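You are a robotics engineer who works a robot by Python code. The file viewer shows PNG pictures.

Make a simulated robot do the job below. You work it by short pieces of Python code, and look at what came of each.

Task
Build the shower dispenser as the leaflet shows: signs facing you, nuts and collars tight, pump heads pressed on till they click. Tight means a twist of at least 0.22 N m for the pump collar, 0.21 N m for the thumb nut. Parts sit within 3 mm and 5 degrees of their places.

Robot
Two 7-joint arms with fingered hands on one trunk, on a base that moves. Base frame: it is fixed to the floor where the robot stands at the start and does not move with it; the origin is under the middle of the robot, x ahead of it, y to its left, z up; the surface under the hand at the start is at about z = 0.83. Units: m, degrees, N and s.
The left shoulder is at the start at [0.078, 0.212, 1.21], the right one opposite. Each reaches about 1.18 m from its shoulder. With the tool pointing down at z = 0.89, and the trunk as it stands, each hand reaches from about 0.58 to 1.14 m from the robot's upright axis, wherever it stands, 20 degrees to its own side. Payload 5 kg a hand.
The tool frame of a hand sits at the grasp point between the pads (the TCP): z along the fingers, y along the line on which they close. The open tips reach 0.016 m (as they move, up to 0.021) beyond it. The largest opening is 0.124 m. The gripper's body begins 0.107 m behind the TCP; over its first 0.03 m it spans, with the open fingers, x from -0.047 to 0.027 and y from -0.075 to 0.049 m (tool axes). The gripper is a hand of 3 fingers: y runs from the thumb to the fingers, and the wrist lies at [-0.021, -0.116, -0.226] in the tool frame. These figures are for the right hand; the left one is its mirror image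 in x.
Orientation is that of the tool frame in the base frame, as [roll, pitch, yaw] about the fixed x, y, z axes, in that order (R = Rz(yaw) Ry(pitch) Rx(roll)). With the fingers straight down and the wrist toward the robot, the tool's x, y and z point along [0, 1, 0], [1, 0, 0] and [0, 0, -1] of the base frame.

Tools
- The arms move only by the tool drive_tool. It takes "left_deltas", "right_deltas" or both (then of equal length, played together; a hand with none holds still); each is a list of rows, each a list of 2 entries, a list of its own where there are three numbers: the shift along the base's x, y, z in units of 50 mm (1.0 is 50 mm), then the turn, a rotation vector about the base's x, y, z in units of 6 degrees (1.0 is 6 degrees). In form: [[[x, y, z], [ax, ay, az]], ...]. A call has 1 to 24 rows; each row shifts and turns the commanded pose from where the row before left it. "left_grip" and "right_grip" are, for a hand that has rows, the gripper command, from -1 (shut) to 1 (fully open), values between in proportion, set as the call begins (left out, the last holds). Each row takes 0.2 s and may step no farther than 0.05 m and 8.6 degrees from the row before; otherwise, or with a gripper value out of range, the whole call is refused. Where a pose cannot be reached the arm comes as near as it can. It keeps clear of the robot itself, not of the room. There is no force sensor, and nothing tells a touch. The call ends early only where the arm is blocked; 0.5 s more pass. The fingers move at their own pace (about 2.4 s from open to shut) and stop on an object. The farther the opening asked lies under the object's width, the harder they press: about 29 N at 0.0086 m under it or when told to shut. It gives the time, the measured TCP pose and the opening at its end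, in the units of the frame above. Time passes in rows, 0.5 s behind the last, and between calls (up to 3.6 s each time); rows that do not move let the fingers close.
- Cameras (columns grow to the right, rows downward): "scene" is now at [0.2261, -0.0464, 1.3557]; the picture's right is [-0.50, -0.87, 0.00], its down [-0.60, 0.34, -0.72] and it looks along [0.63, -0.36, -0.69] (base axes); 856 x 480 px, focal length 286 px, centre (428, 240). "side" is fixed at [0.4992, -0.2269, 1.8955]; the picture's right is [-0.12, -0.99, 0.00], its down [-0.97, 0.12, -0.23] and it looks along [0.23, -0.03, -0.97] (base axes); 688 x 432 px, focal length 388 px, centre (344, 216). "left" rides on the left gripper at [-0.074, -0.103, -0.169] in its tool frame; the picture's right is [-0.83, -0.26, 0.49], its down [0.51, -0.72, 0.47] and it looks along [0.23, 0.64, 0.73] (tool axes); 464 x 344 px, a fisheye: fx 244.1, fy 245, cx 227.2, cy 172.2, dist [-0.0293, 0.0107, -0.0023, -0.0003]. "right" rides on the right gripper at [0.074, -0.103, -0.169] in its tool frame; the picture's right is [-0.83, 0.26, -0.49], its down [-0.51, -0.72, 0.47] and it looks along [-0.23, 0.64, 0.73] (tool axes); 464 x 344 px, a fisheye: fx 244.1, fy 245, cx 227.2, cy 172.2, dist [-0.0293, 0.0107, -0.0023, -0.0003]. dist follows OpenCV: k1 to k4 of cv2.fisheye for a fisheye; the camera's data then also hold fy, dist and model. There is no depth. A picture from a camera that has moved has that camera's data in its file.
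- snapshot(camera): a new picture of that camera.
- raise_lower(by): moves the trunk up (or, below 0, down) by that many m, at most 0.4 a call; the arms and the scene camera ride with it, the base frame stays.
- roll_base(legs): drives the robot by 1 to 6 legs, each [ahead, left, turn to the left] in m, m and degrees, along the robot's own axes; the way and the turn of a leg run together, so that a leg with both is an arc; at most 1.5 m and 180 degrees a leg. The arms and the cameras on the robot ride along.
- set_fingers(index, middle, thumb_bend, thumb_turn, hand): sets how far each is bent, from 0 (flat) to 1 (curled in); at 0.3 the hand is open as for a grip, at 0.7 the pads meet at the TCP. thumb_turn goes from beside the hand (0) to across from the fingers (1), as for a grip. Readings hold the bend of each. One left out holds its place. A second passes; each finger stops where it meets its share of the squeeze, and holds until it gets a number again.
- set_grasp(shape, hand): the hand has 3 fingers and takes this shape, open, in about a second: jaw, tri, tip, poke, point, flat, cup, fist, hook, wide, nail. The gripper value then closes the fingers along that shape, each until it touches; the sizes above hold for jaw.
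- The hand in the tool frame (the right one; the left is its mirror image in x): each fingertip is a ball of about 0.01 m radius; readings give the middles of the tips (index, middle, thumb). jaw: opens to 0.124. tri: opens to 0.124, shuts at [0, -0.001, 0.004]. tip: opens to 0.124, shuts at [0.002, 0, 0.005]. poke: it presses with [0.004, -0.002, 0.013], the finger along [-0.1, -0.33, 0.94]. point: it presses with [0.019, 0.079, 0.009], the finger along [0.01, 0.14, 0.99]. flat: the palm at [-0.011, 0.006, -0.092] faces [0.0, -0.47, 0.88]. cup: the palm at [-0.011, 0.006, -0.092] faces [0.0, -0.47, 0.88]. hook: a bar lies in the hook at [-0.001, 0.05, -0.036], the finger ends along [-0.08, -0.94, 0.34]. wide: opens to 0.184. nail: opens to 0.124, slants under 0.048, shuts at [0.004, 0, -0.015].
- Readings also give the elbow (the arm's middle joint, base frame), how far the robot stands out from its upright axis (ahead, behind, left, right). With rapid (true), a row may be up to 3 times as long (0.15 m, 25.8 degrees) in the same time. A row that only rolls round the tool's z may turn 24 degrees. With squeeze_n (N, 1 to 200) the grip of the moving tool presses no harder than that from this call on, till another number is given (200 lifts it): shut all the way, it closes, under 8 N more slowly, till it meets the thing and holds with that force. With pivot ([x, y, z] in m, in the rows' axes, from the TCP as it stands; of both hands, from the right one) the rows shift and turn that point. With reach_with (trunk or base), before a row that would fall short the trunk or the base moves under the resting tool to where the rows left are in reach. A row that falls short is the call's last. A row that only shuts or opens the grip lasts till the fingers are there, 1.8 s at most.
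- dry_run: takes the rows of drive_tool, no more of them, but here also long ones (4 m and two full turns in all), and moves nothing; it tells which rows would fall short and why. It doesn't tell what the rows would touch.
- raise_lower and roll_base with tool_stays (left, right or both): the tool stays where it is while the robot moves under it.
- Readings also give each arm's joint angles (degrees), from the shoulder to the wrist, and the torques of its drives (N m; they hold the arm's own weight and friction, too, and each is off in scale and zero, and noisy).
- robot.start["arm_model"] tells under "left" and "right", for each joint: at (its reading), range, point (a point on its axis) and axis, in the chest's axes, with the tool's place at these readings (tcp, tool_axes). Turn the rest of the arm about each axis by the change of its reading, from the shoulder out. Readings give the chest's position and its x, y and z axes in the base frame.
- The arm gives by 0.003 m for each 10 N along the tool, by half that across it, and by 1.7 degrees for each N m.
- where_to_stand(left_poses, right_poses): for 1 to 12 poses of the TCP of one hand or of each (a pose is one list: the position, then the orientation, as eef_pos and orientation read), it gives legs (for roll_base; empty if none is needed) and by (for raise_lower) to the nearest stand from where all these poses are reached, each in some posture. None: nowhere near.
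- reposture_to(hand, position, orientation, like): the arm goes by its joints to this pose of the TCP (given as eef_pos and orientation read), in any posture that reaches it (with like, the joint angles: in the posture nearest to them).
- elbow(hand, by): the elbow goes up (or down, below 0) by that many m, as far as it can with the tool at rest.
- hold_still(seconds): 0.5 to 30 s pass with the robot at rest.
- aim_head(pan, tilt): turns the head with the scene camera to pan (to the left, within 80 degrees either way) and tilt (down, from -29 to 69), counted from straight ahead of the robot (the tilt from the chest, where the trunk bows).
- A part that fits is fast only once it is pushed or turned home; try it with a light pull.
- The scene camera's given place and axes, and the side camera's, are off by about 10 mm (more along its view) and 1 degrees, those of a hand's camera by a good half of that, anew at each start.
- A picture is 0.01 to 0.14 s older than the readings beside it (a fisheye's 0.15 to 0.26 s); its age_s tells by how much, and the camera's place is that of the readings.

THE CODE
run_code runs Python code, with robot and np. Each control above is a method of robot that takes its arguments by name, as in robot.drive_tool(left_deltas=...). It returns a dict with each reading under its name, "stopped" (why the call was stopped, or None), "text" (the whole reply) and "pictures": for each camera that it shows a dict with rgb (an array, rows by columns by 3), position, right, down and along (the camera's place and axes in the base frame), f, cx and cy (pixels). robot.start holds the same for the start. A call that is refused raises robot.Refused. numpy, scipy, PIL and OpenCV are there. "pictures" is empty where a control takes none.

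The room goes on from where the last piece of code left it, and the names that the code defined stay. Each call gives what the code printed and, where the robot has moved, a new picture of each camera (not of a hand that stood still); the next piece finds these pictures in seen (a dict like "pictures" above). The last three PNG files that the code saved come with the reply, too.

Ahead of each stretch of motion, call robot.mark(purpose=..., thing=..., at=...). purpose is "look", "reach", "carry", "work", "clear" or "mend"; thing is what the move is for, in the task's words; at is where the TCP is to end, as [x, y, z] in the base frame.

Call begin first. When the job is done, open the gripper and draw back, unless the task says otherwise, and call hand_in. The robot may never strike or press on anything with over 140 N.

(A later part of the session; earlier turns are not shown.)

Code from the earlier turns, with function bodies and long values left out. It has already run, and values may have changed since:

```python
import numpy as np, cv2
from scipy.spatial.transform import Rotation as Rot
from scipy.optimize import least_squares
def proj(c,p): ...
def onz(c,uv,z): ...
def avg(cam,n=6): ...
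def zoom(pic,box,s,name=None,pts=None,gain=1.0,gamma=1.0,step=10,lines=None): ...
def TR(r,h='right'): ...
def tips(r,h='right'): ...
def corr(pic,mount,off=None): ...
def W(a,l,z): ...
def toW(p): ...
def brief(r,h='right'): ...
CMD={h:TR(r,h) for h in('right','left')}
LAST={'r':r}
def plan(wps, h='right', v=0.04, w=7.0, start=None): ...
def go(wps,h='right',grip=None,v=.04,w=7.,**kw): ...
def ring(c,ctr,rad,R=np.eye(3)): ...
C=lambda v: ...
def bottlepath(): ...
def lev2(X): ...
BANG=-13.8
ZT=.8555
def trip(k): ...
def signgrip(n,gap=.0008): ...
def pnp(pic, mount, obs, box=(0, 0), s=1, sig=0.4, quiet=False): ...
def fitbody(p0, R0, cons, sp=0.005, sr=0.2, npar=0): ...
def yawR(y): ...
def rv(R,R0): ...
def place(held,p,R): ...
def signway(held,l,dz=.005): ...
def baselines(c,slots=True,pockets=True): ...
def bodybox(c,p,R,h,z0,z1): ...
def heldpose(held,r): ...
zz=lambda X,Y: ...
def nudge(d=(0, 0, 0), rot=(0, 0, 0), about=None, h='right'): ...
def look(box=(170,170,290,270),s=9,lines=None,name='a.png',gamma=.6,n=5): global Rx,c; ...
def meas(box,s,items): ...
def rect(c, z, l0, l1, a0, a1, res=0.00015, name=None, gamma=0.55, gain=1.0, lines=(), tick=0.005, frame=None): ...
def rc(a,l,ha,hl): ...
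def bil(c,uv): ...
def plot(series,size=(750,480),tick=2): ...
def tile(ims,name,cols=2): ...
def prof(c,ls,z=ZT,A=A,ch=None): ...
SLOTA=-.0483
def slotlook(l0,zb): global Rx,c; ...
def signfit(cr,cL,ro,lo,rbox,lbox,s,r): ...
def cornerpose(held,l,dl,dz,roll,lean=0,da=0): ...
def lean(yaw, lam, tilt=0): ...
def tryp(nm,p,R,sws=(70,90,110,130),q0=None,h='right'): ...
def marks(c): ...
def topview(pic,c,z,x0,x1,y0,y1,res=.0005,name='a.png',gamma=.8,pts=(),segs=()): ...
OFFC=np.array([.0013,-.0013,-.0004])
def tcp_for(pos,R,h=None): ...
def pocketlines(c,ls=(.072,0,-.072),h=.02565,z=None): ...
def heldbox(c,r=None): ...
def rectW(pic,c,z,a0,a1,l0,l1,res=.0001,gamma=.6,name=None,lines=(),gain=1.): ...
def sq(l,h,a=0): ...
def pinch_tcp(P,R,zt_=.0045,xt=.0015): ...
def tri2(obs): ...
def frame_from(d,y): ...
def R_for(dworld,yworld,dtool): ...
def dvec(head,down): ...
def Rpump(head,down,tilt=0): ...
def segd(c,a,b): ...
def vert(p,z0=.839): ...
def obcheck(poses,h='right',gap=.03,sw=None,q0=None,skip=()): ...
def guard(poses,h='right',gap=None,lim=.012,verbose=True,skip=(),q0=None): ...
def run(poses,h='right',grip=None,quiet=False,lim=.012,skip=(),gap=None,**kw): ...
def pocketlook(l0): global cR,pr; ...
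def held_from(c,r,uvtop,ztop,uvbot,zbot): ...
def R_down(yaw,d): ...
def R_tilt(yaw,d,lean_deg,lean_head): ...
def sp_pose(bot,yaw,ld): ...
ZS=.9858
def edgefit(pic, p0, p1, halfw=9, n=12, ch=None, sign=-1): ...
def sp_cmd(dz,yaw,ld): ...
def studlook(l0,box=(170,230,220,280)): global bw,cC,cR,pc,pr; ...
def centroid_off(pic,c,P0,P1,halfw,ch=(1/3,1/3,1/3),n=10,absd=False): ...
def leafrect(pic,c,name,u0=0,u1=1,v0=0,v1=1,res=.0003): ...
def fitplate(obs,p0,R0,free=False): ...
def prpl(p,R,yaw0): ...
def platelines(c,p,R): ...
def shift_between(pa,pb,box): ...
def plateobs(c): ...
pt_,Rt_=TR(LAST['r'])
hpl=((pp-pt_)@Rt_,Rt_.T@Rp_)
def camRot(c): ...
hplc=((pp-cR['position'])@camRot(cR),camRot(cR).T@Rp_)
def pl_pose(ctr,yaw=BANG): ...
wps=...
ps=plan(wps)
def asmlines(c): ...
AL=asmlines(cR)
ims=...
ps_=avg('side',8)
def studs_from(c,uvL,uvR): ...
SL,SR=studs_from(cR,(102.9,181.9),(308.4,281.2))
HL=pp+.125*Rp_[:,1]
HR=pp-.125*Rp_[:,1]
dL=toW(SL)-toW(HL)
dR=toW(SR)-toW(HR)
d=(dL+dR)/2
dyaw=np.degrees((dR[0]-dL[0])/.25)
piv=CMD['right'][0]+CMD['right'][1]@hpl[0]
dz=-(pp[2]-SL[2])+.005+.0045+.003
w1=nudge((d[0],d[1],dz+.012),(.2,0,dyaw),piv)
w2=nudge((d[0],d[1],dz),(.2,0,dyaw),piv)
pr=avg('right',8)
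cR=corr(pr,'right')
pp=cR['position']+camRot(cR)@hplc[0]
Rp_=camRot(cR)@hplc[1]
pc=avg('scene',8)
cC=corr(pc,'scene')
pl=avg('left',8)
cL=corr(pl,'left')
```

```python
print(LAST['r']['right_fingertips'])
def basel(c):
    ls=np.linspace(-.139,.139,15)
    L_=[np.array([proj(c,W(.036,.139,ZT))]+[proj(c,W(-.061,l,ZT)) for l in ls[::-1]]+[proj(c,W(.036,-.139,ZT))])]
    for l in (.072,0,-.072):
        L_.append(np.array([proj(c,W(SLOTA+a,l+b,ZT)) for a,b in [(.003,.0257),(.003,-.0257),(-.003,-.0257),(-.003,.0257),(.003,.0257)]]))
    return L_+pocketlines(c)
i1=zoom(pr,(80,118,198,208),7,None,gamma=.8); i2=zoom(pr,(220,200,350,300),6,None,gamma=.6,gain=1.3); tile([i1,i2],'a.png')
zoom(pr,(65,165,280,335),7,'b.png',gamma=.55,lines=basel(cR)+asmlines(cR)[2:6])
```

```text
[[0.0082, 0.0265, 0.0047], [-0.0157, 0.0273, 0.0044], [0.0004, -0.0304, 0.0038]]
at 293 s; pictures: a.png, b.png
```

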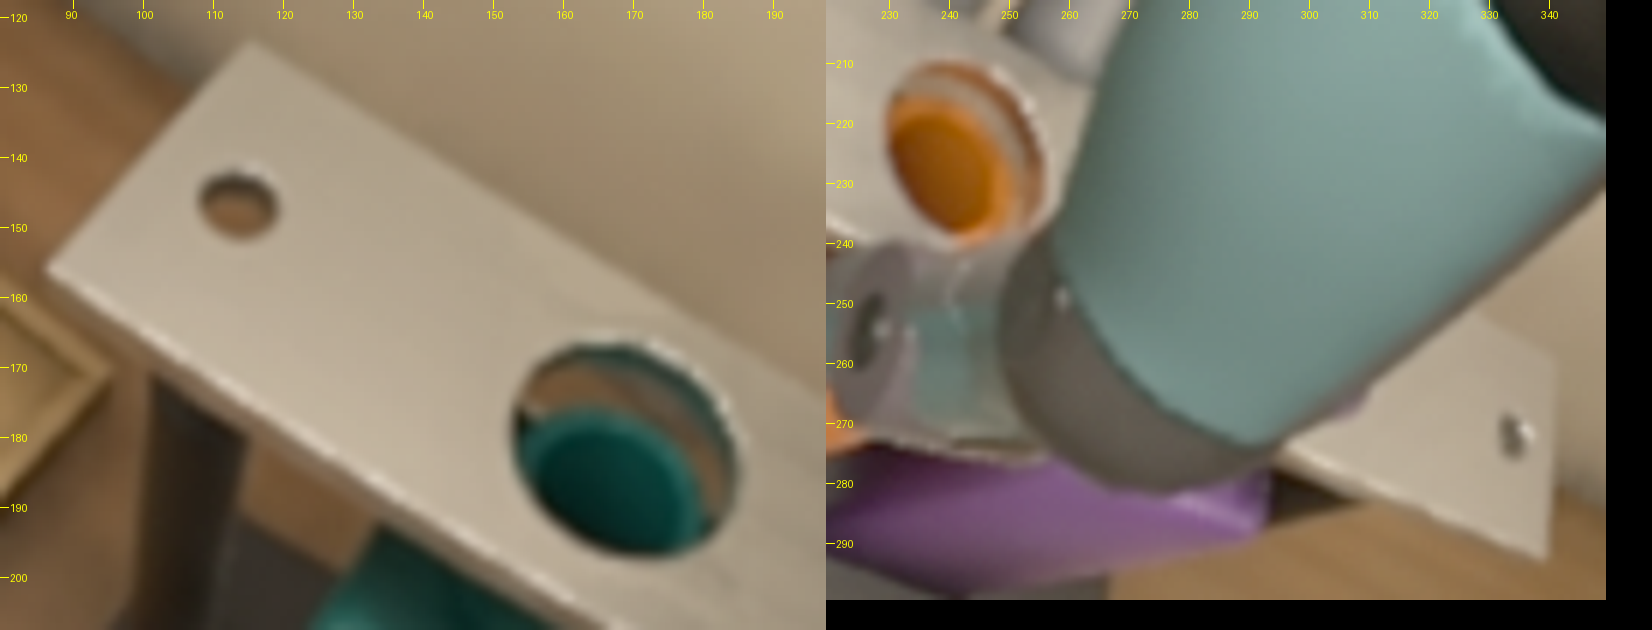

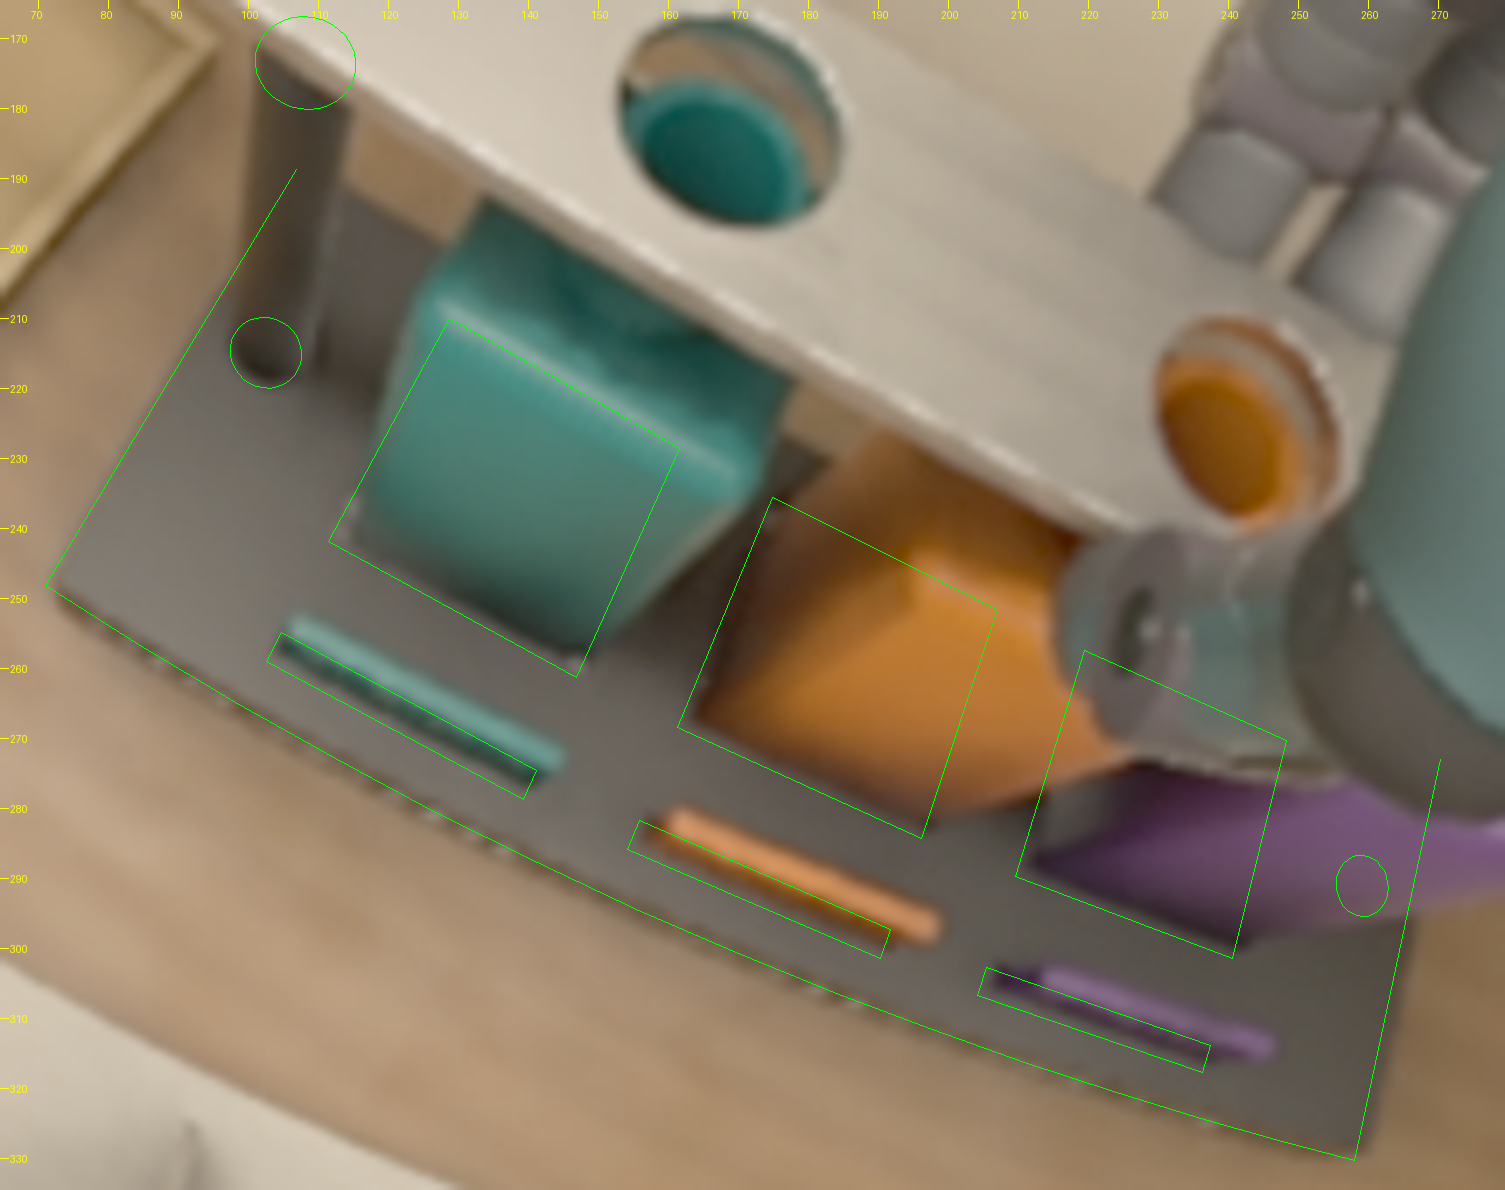

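```python
def campnp(c,obs,sp=.001,sr=.25,sig=.4):
    R0=camRot(c); p0=np.array(c['position']); piv_=p0+R0[:,2]*.2
    def mk(x):
        Q=Rot.from_rotvec(x[3:]).as_matrix(); c2=dict(c); R=Q@R0
        c2['position']=piv_+Q@(p0-piv_)+x[:3]; c2['right'],c2['down'],c2['along']=R[:,0],R[:,1],R[:,2]; return c2
    def f(x):
        c2=mk(x); return np.r_[np.concatenate([(np.array(proj(c2,P))-uv)/sig for P,uv in obs]),x[:3]/sp,np.degrees(x[3:])/sr]
    s=least_squares(f,np.zeros(6),x_scale=.001)
    print('pnp',np.round(s.x[:3]*1000,1),np.round(np.degrees(s.x[3:]),2),'res',np.round(s.fun[:-6]*sig,1))
    return mk(s.x)
h_=.02565
obs=[(W(-h_,.072+h_,ZT),(112.5,241)),(W(-h_,.072-h_,ZT),(147.7,260.2)),(W(-h_,h_,ZT),(162.8,267.3)),(W(-h_,-h_,ZT),(197.5,283)),(W(-h_,-.072+h_,ZT),(211,288.5)),(W(-h_,-.072-h_,ZT),(241.8,300.3)),
(W(SLOTA-.003,.0977,ZT),(103.7,258)),(W(SLOTA-.003,.0257,ZT),(155.3,285)),(W(SLOTA-.003,-.0463,ZT),(205.8,306)),(W(-.061,.139,ZT),(71.5,247.5)),(W(-.061,-.139,ZT),(259.3,329.7))]
c2=campnp(cR,obs,.0015)
def plateobs(c): return [(c,'hL',(113.5,146.4)),(c,'h1',(168.8,181.2)),(c,'h2',(242.8,224.6)),(c,'hR',(334.6,272)),(c,'BL',(115.3,122.8)),(c,'FL',(85.7,155.8)),(c,'FR',(339.8,292.3)),(c,'BR',(341.3,259.5))]
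for c_ in (cR,c2):
    pp,Rp_=fitplate(plateobs(c_),pp,Rp_); prpl(toW(pp),Rp_,BANG)
    print(np.round(toW(pp+.125*Rp_[:,1]),4),np.round(toW(pp-.125*Rp_[:,1]),4))
print('spacer L centre line off (mm)',centroid_off(pr,c2,W(0,.125,.90),W(0,.125,.94),9))
print('necks',toW(onz(c2,(165.8,189.0),.991)),toW(onz(c2,(238.5,228.6),.991)))
zoom(pr,(140,160,265,250),12,'a.png',gamma=.6,lines=[ring(c2,W(0,l,.991),rr) for l in (.072,0) for rr in (.012,.0092)])
print('scene',toW(onz(cC,(431,156.3),pp[2]+.002)),toW(onz(cC,(510.7,147.2),pp[2]-.002)))
u_=proj(cL,W(0,.125,.99)); zoom(pl,(int(u_[0])-15,int(u_[1])-20,int(u_[0])+30,int(u_[1])+20),18,'b.png',gamma=.8,lines=platelines(cL,pp,Rp_)+asmlines(cL),step=5)
```

```text
pnp [-1.1  0.7 -1.7] [ 0.08  0.04 -0.1 ] res [-0.1 -0.1  0.3  0.1 -0.3  0.2 -0.1  0.2 -0.2  0.3  0.1  0.1 -0.1  0.1  0.1 -0.  -0.3 -0.2  0.3 -0.2  0.1 -0.3]
res [ 0.2  0.2  0.   0.   0.2 -0.3 -0.5  0.1 -0.2  0.1 -0.1 -0.2  0.1  0.4  0.2 -0.4] size [0.023 0.139]
centre [0.     0.0004 1.0007] yaw -0.91 back edge up -0.5 left end up 0.79
[0.002  0.1254 1.0024] [-0.0019 -0.1246  0.999 ]
res [ 0.2  0.2  0.   0.   0.2 -0.3 -0.5  0.1 -0.2  0.1 -0.1 -0.2  0.1  0.4  0.2 -0.4] size [0.023 0.139]
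centre [-0.0013  0.0009  0.9989] yaw -1.01 back edge up -0.5 left end up 0.85
[0.0009 0.1258 1.0008] [-0.0035 -0.1241  0.9971]
spacer L centre line off (mm) (np.float64(-0.6708095180707534), array([ 0.3929, -0.9196]), np.float64(13.863396706798525))
necks [-0.0021  0.0717  0.991 ] [-0.0022  0.0003  0.991 ]
scene [0.0037 0.1258 1.0009] [-0.0017 -0.1242  0.9969]
at 293 s; pictures: a.png, b.png
```

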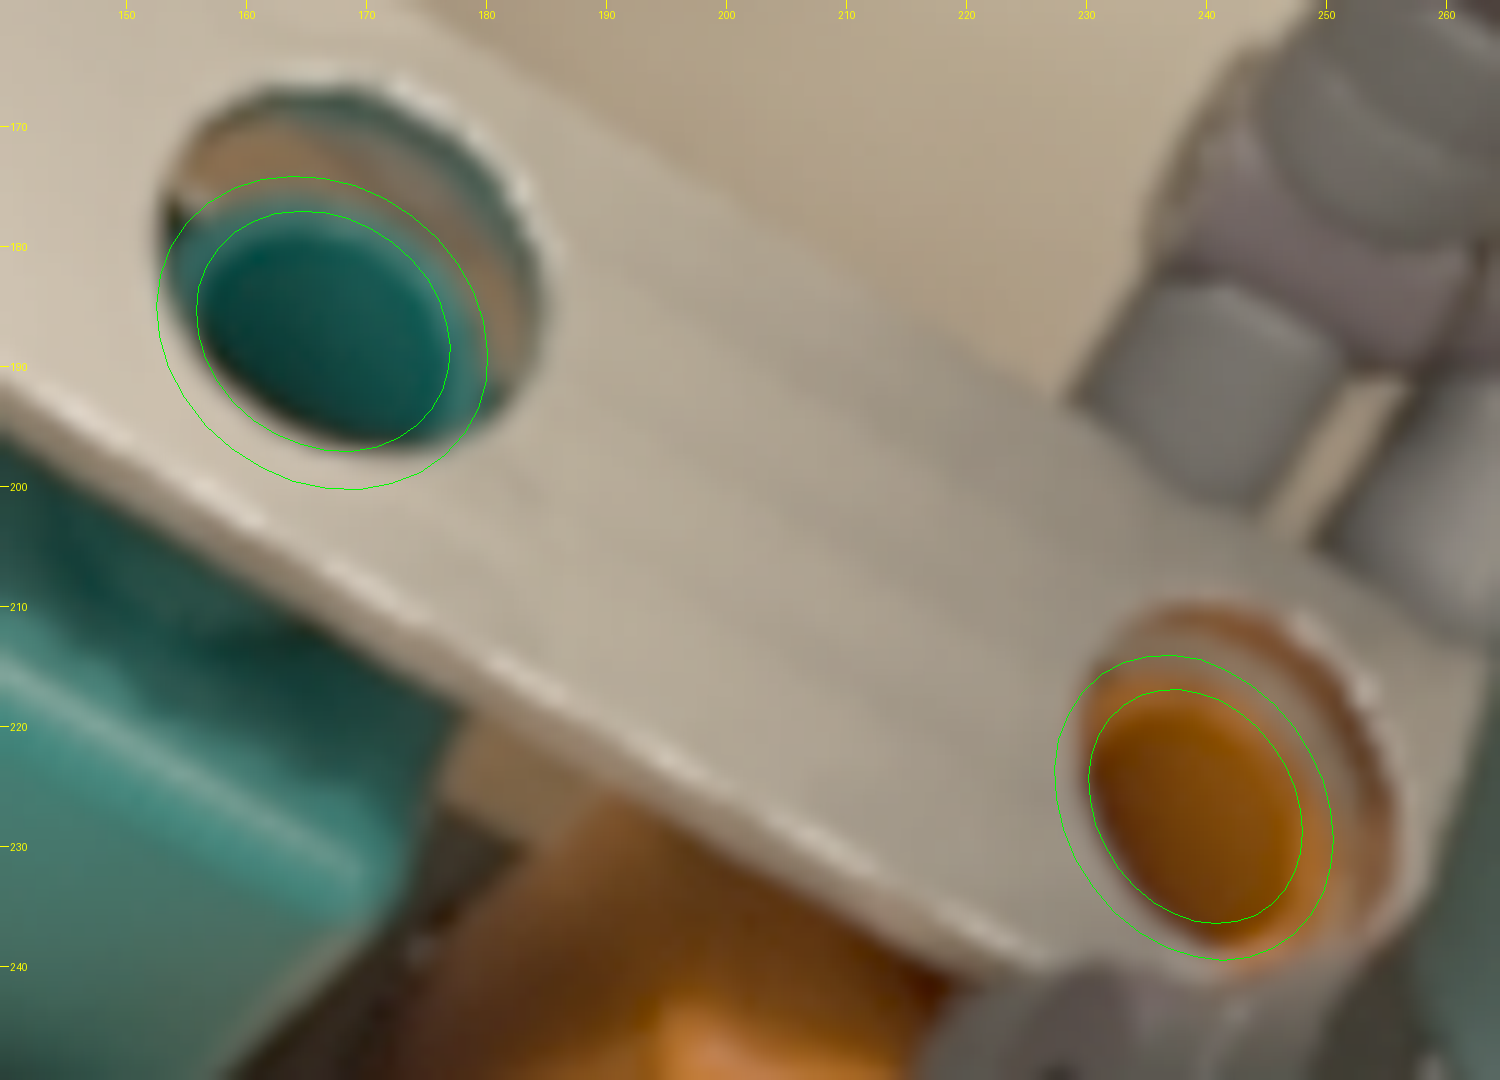

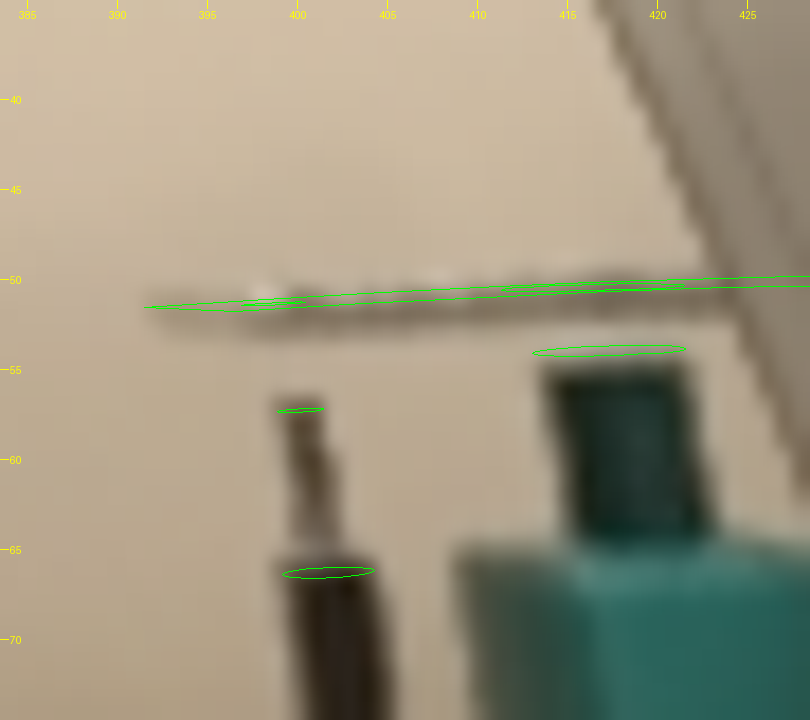

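```python
piv=CMD['right'][0]+CMD['right'][1]@hpl[0]
w1=nudge((.0009,-.0007,-.002),(-.85,0,1.0),piv); w2=nudge((.0009,-.0007,-.0062),(-.85,0,1.0),piv)
go([(*w1,.002,.6),(*w2,.0025)],quiet=True); brief(LAST['r']); print(LAST['r']['right_fingertips'])
prPrev=pr; cPrev=c2
pr=avg('right',8); cR=corr(pr,'right'); pl=avg('left',8); cL=corr(pl,'left'); pc=avg('scene',8); cC=corr(pc,'scene')
def track(pa,pb,uv,w=7):
    a=np.asarray(pa['rgb'],np.float32).mean(2); b=np.asarray(pb['rgb'],np.float32).mean(2)
    a=np.sqrt(a); b=np.sqrt(b)
    T=cv2.getRectSubPix(a,(2*w+1,2*w+1),tuple(map(float,uv))); best=None
    S=cv2.getRectSubPix(b,(2*w+25,2*w+25),tuple(map(float,uv)))
    m=cv2.matchTemplate(S,T,cv2.TM_CCOEFF_NORMED); j,i=np.unravel_index(m.argmax(),m.shape); d=np.array([i-12,j-12],float)
    from scipy.optimize import minimize
    Tn=(T-T.mean())/T.std()
    def f(x):
        X=cv2.getRectSubPix(b,(2*w+1,2*w+1),(float(uv[0]+x[0]),float(uv[1]+x[1]))); return -((X-X.mean())/X.std()*Tn).mean()
    s=minimize(f,d,method='Nelder-Mead',options=dict(xatol=.02,fatol=1e-6,initial_simplex=d+np.array([[0,0],[.5,0],[0,.5]])))
    return np.array(uv)+s.x,-s.fun
obs2=[]
for P,uv in obs:
    u2,sc=track(prPrev,pr,uv,5)
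    if sc>.9: obs2.append((P,tuple(u2)))
print(len(obs2))
c2=campnp(cR,obs2,.0015)
po2=[]
for _,k,uv in plateobs(None):
    if k in ('h1','h2','BR'): continue
    u2,sc=track(prPrev,pr,uv,7 if k=='hL' else 5); print(k,np.round(u2,1),round(sc,2),end='; '); po2.append((c2,k,tuple(u2)))
print()
pp,Rp_=fitplate(po2,pp,Rp_); prpl(toW(pp),Rp_,BANG); print(np.round(toW(pp+.125*Rp_[:,1]),4),np.round(toW(pp-.125*Rp_[:,1]),4))
i1=zoom(pr,(95,130,195,205),9,None,gamma=.7,lines=platelines(c2,pp,Rp_)+[ring(c2,W(0,.125,.9872),.0035)],step=5); i2=zoom(pr,(220,200,350,300),6,None,gamma=.6,gain=1.3,lines=platelines(c2,pp,Rp_)); tile([i1,i2],'a.png')
u_=proj(cL,W(0,.125,.99)); zoom(pl,(int(u_[0])-15,int(u_[1])-20,int(u_[0])+30,int(u_[1])+20),18,'b.png',gamma=.8,step=5)
```

```text
stopped: None | t 294.5 | pos [0.7219, -0.4794, 0.995] [178.6, 0.2, 77.0] gap 0.0355 bend [0.59, 0.59, 0.58, 1.0]
  q [105.7, 67.3, -118.3, 97.3, -126.9, 44.4, -116.2] elbow [0.2265, -0.6401, 1.3812] chest [-0.0088, 0.0009, 1.3752] pitch 8.6
  clear {'leaf': 0.072, 'shelf': 0.088, 'back': 0.067, 'right': 0.087} sw 107
[[0.0082, 0.0265, 0.0047], [-0.0148, 0.0267, 0.0041], [0.0004, -0.0304, 0.0038]]
11
pnp [-0.1  1.3 -1.3] [ 0.05  0.01 -0.01] res [-0.   0.3  0.8  0.3 -0.3 -0.1 -0.3  0.1 -0.1  0.1  0.1  0.  -0.4 -0.  -0.1 -0.1 -0.3 -0.2  0.2 -0.3  0.3 -0.2]
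hL [112.7 147.8] 0.99; hR [334.4 271.6] 0.99; BL [114.3 123.6] 1.0; FL [ 84.9 157.8] 0.94; FR [339.4 291.7] 0.99; 
res [ 0.1  0.  -0.1 -0.3 -0.1 -0.   0.  -0.   0.1  0.3] size [0.023 0.139]
centre [-0.0003  0.0005  0.9921] yaw -0.01 back edge up 2.2 left end up -0.16
[-0.0003  0.1254  0.9917] [-0.0003 -0.1245  0.9924]
at 294 s; pictures: scene, right, side, a.png, b.png
```

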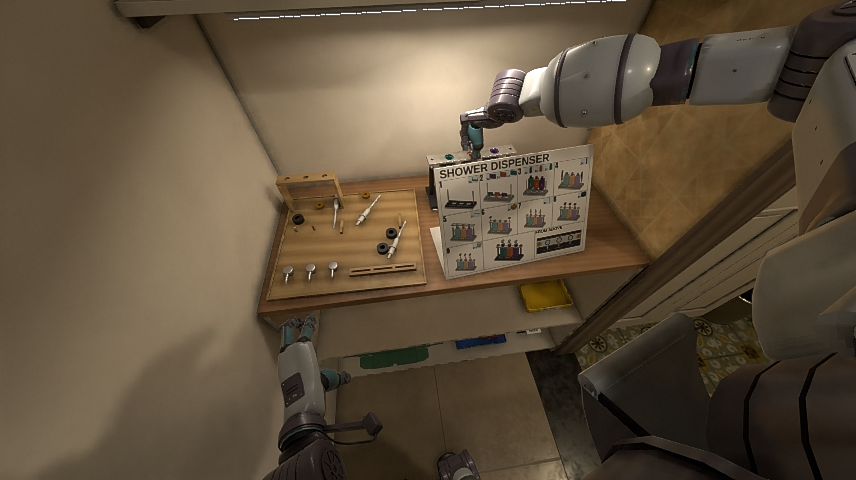

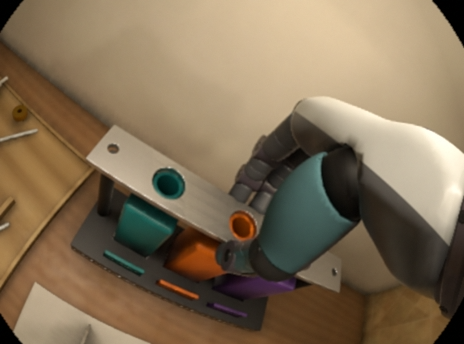

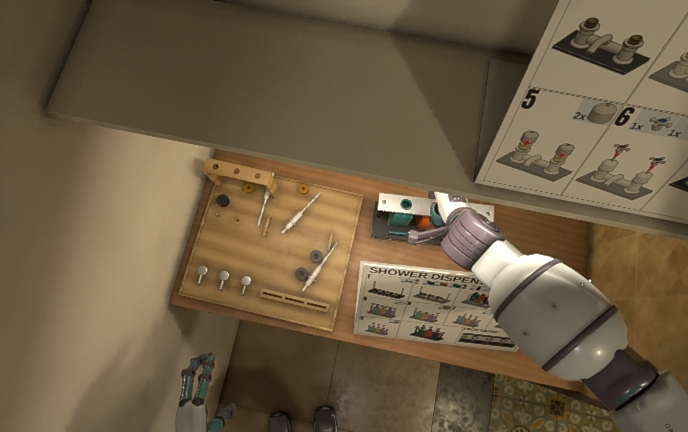

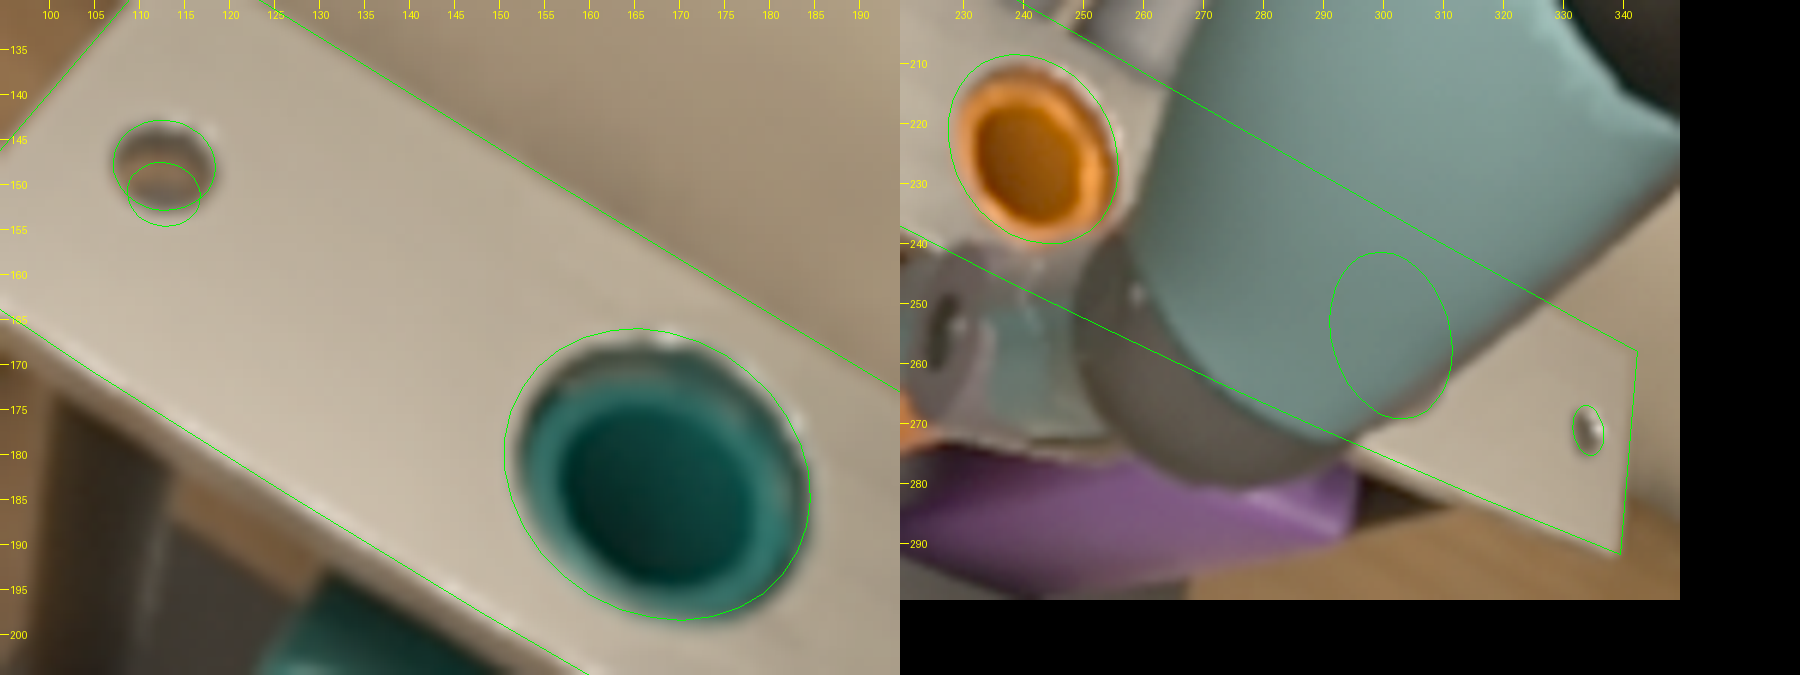

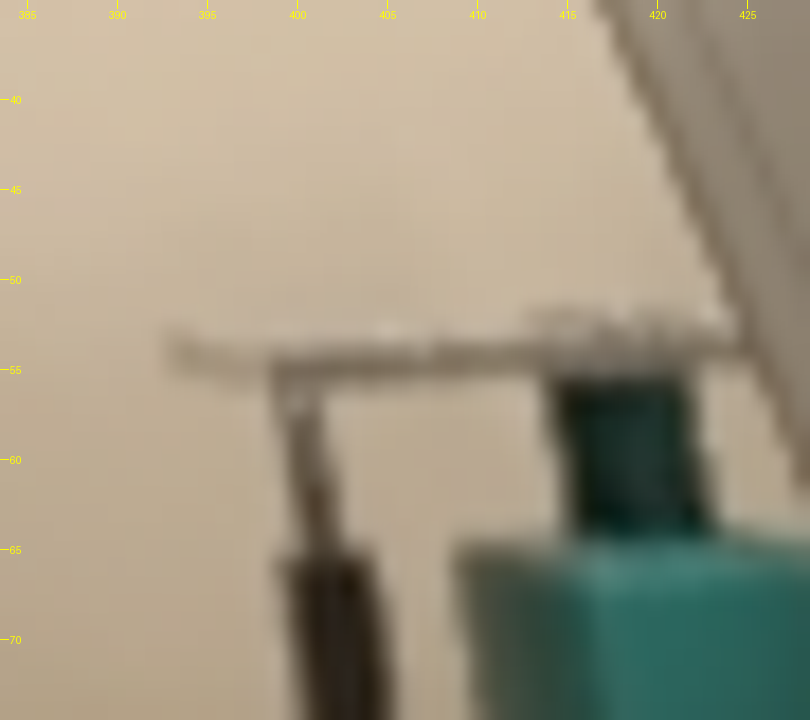

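```python
go([(*nudge((-.0003,-.0002,-.0075)),.0015)],quiet=True); brief(LAST['r']); print(LAST['r']['right_fingertips'],TR(LAST['r'])[0]-CMD['right'][0],LAST['r']['right_joint torques'])
prPrev=pr
pr=avg('right',8); cR=corr(pr,'right'); pl=avg('left',8); cL=corr(pl,'left'); pc=avg('scene',8); cC=corr(pc,'scene')
for _,k,uv in po2:
    u2,sc=track(prPrev,pr,uv,5); print(k,np.round(u2-uv,1),round(sc,2),end='; ')
i1=zoom(pr,(80,120,195,205),8,None,gamma=.7,step=5); i2=zoom(pr,(285,245,350,300),12,None,gamma=.6,gain=1.3); tile([i1,i2],'a.png')
zoom(pc,(420,140,525,175),14,'c.png',gamma=.8)
```

```text
stopped: None | t 296.0 | pos [0.7217, -0.4794, 0.9881] [178.6, 0.2, 76.9] gap 0.0355 bend [0.59, 0.59, 0.58, 1.0]
  q [104.9, 67.1, -118.2, 97.0, -127.6, 43.8, -115.5] elbow [0.2281, -0.6395, 1.379] chest [-0.0087, 0.001, 1.3752] pitch 8.6
  clear {'leaf': 0.066, 'shelf': 0.092, 'back': 0.067, 'right': 0.088} sw 108
[[0.0082, 0.0265, 0.0047], [-0.0162, 0.0271, 0.0033], [-0.0005, -0.03, 0.0038]] [-0.002   0.001   0.0012] [32.54, -4.09, 13.69, -1.74, -0.55, -0.16, 0.3]
hL [ 1.  -2.8] 0.98; hR [7.2 8.4] 0.52; BL [ 1.3 -3.3] 1.0; FL [ 0.4 -2.7] 0.97; FR [-3.1  0.7] 0.99;
at 296 s; pictures: scene, right, side, a.png, c.png
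```

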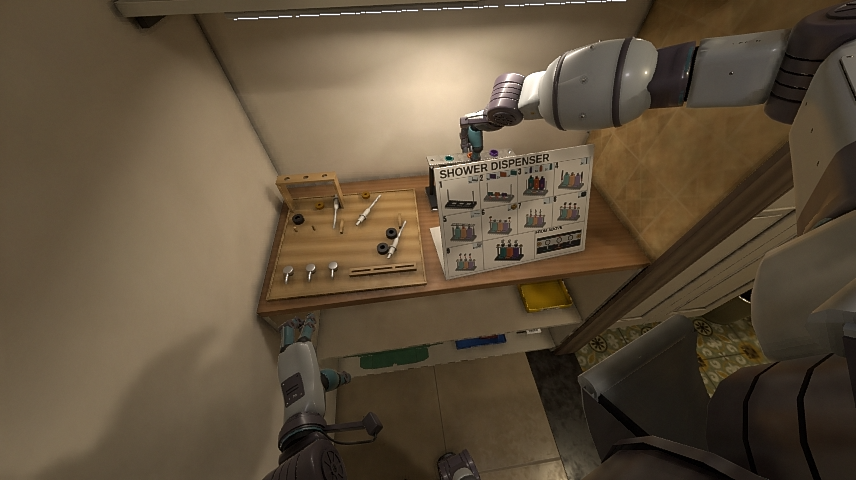

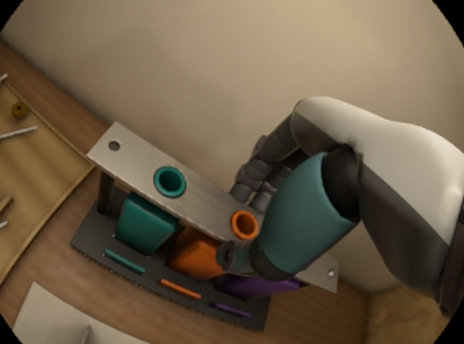

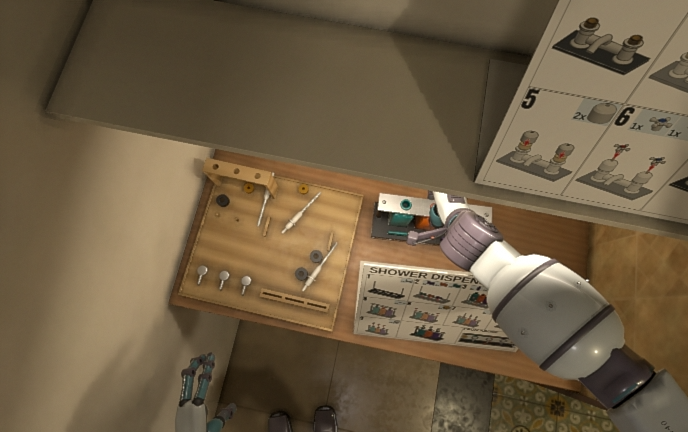

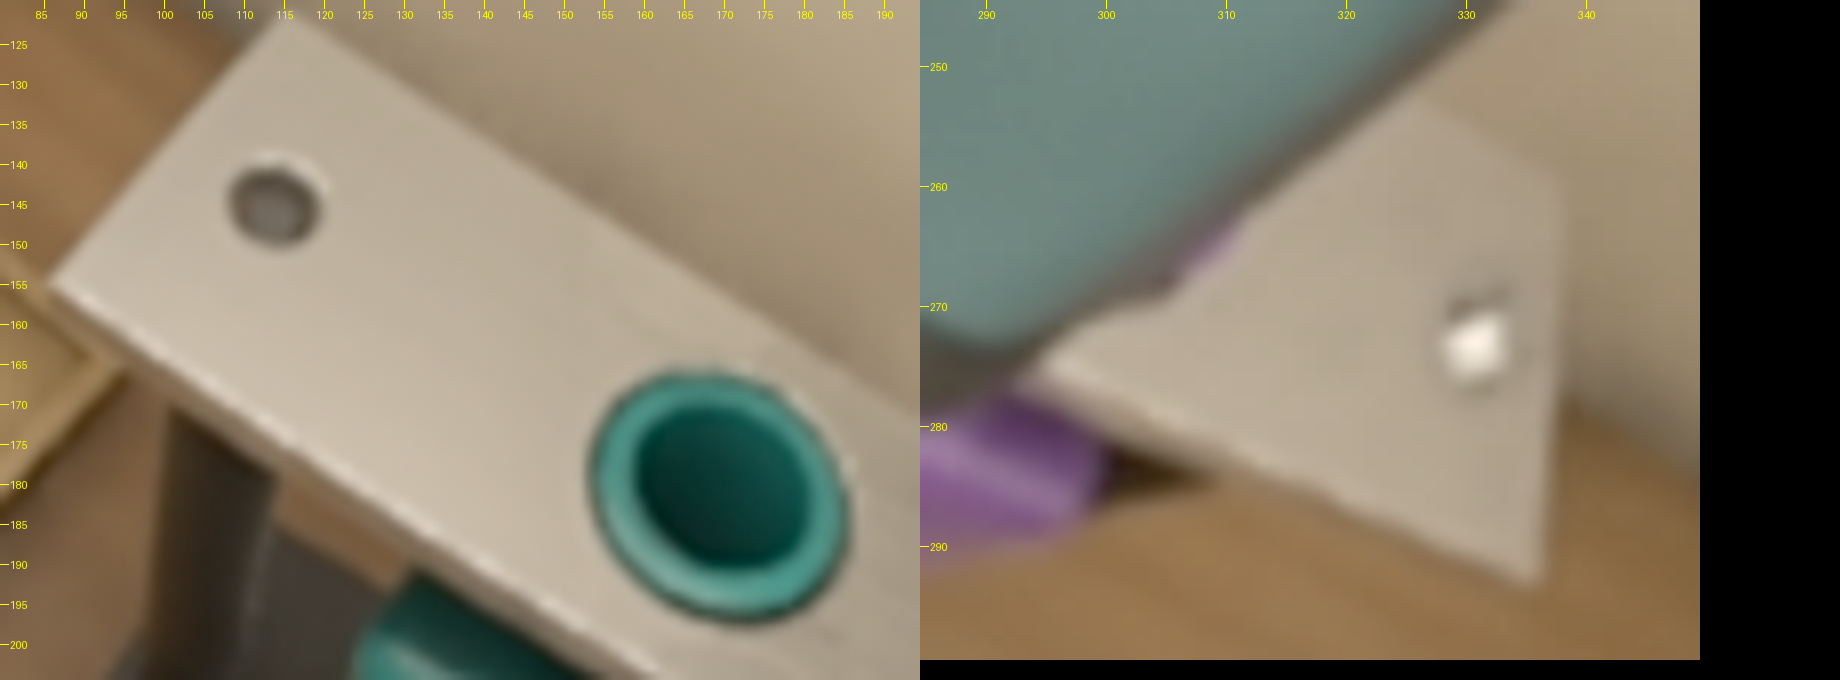

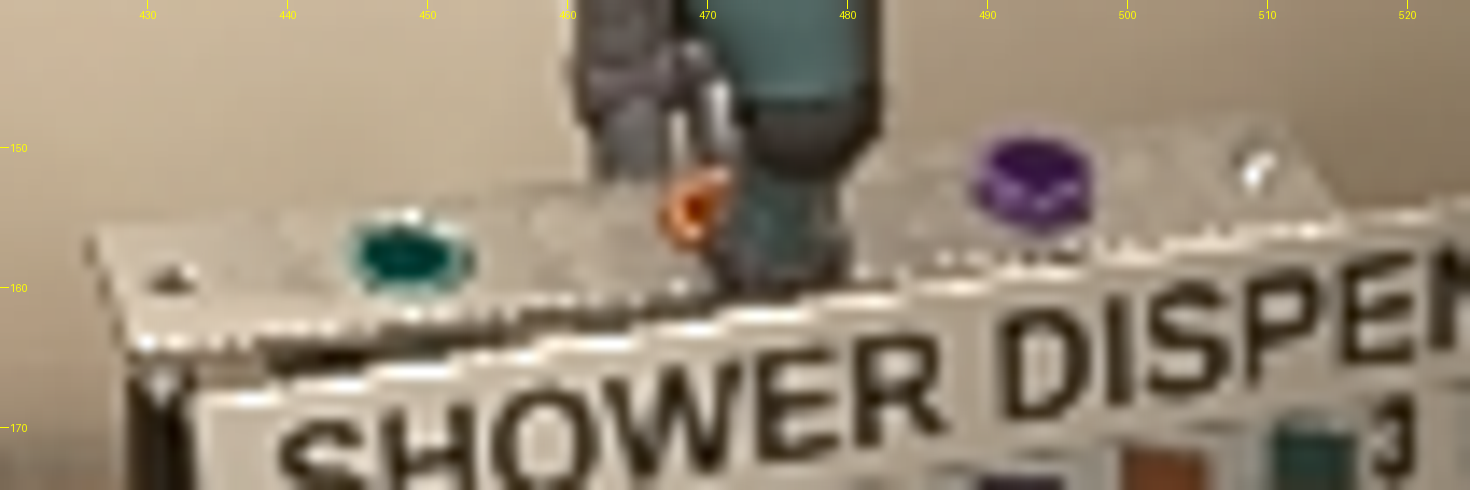

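```python
piv=W(0,-.125,.985)+CMD['right'][0]-TR(LAST['r'])[0]
go([(*nudge((0,.0004,-.001),(0,0,-.45),piv),.001,.25)],quiet=True); brief(LAST['r']); print(LAST['r']['right_fingertips'],TR(LAST['r'])[0]-CMD['right'][0],LAST['r']['right_joint torques'])
pr=avg('right',8); cR=corr(pr,'right'); pl=avg('left',8); cL=corr(pl,'left'); pc=avg('scene',8); cC=corr(pc,'scene')
i1=zoom(pr,(95,130,135,165),20,None,gamma=1,step=5); i2=zoom(pl,(385,37,430,77),18,None,gamma=.8,step=5); tile([i1,i2],'a.png')
zoom(pc,(420,140,525,175),14,'c.png',gamma=.8)
```

```text
stopped: None | t 297.0 | pos [0.723, -0.4784, 0.9863] [178.6, 0.2, 76.9] gap 0.0355 bend [0.59, 0.59, 0.58, 1.0]
  q [104.7, 66.9, -118.2, 96.7, -127.6, 43.7, -115.6] elbow [0.2253, -0.6377, 1.3779] chest [-0.0088, 0.001, 1.3752] pitch 8.6
  clear {'leaf': 0.065, 'shelf': 0.092, 'back': 0.066, 'right': 0.089} sw 108
[[0.0082, 0.0265, 0.0047], [-0.0162, 0.0271, 0.0033], [-0.0005, -0.03, 0.0038]] [-0.0017  0.0019  0.0004] [33.25, -5.25, 13.83, -2.55, -0.68, -0.1, 0.38]
at 297 s; pictures: scene, side, a.png, c.png
```

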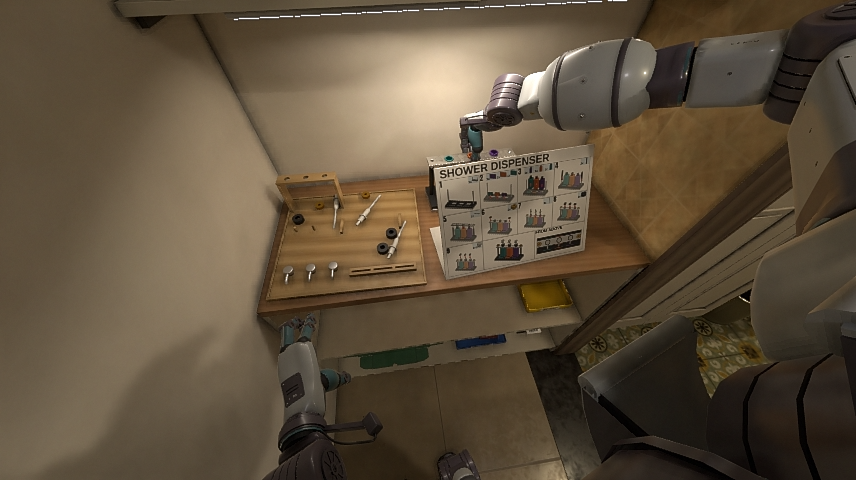

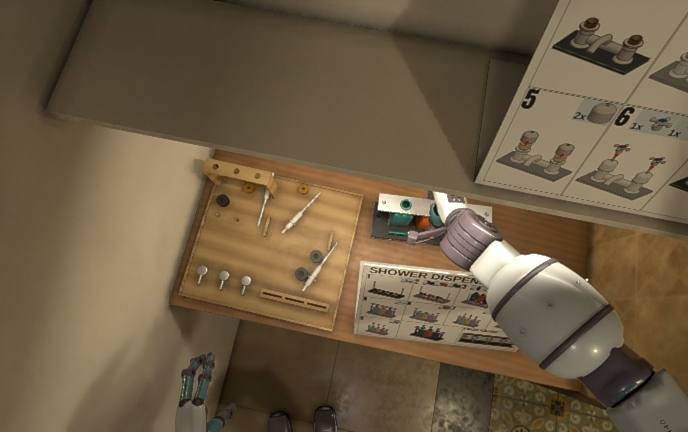

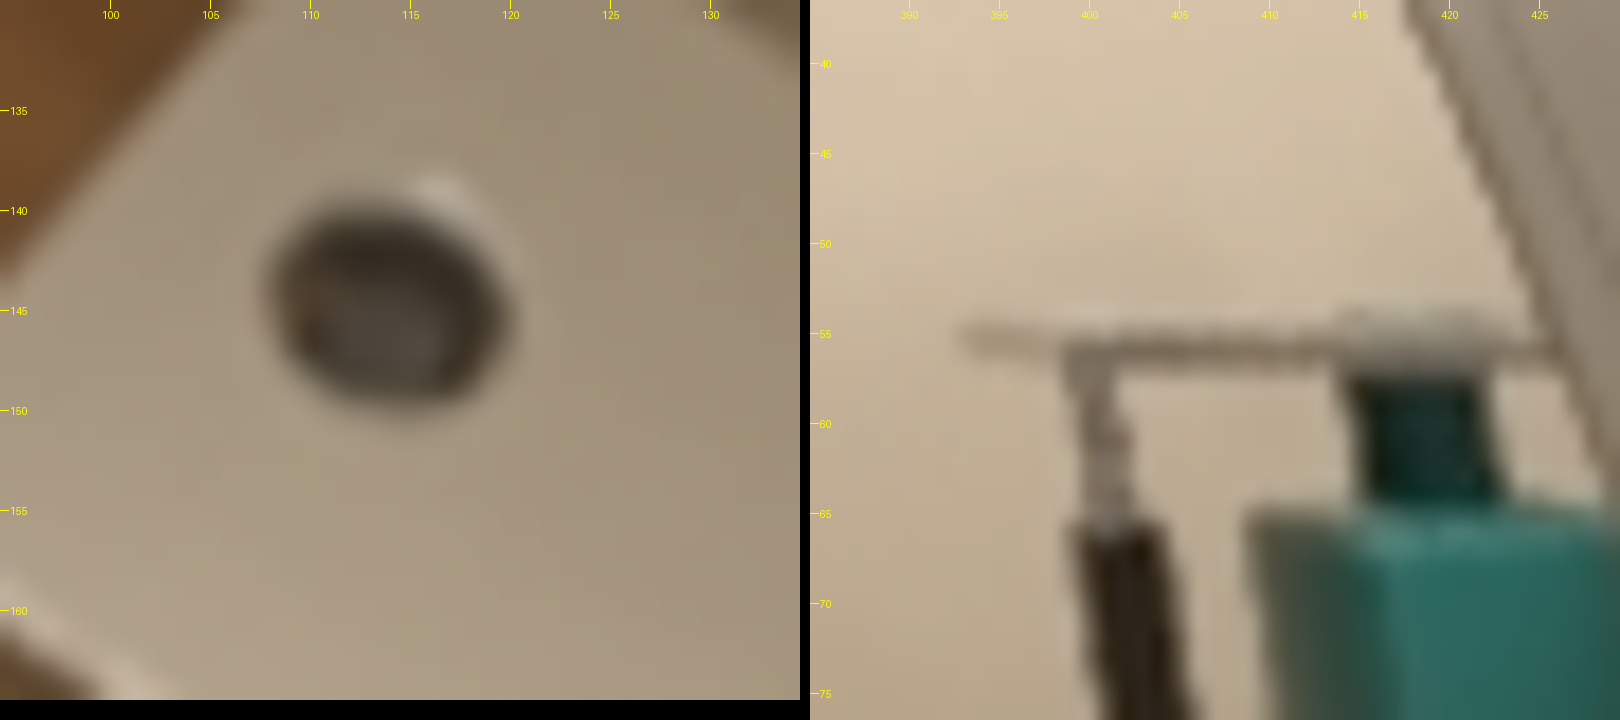

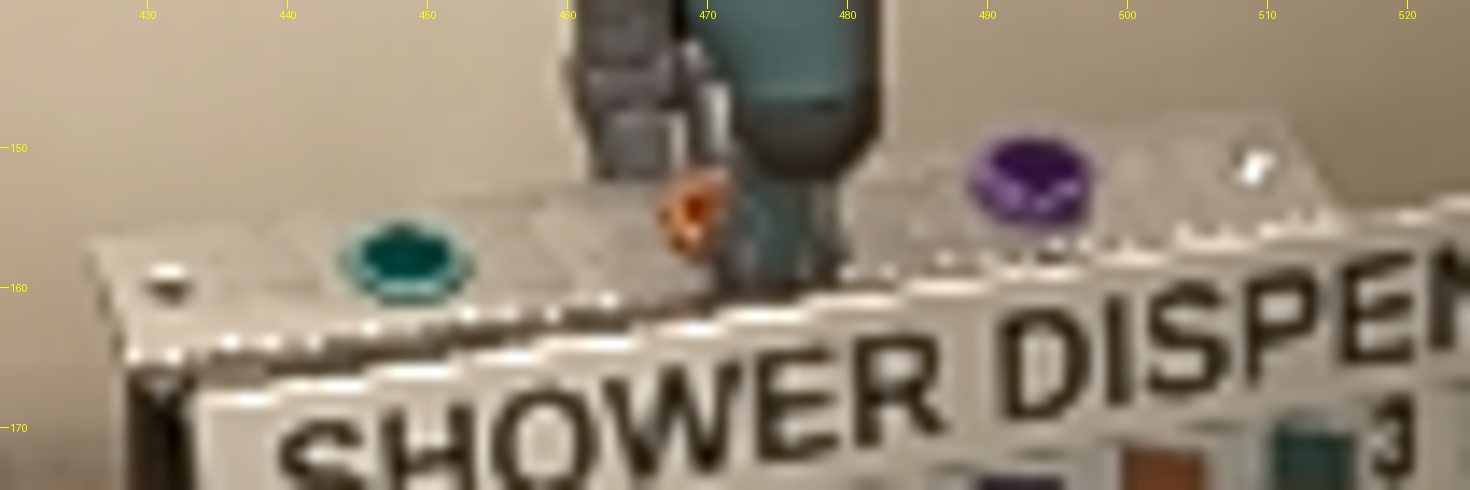

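```python
import inspect
print(CMD)
for c in ('right','left','scene'):
    p=robot.snapshot(camera=c)
    from PIL import Image
    pic=p['pictures'][c]
    im=Image.fromarray(pic['rgb']); im=im.resize((im.width*2,im.height*2),Image.LANCZOS); im.save(f'/tmp/s_{c}.png')
```

```text
{'right': (array([ 0.7247, -0.4803,  0.9859]), array([[ 0.2259,  0.9738,  0.0258],
       [ 0.9741, -0.2258, -0.0102],
       [-0.0041,  0.0275, -0.9996]])), 'left': (array([0.3789, 0.0739, 0.9141]), array([[-0.08  ,  0.8597,  0.5045],
       [ 0.953 ,  0.2144, -0.2142],
       [-0.2924,  0.4636, -0.8364]]))}
at 297 s; pictures: s_right.png, s_left.png, s_scene.png
```

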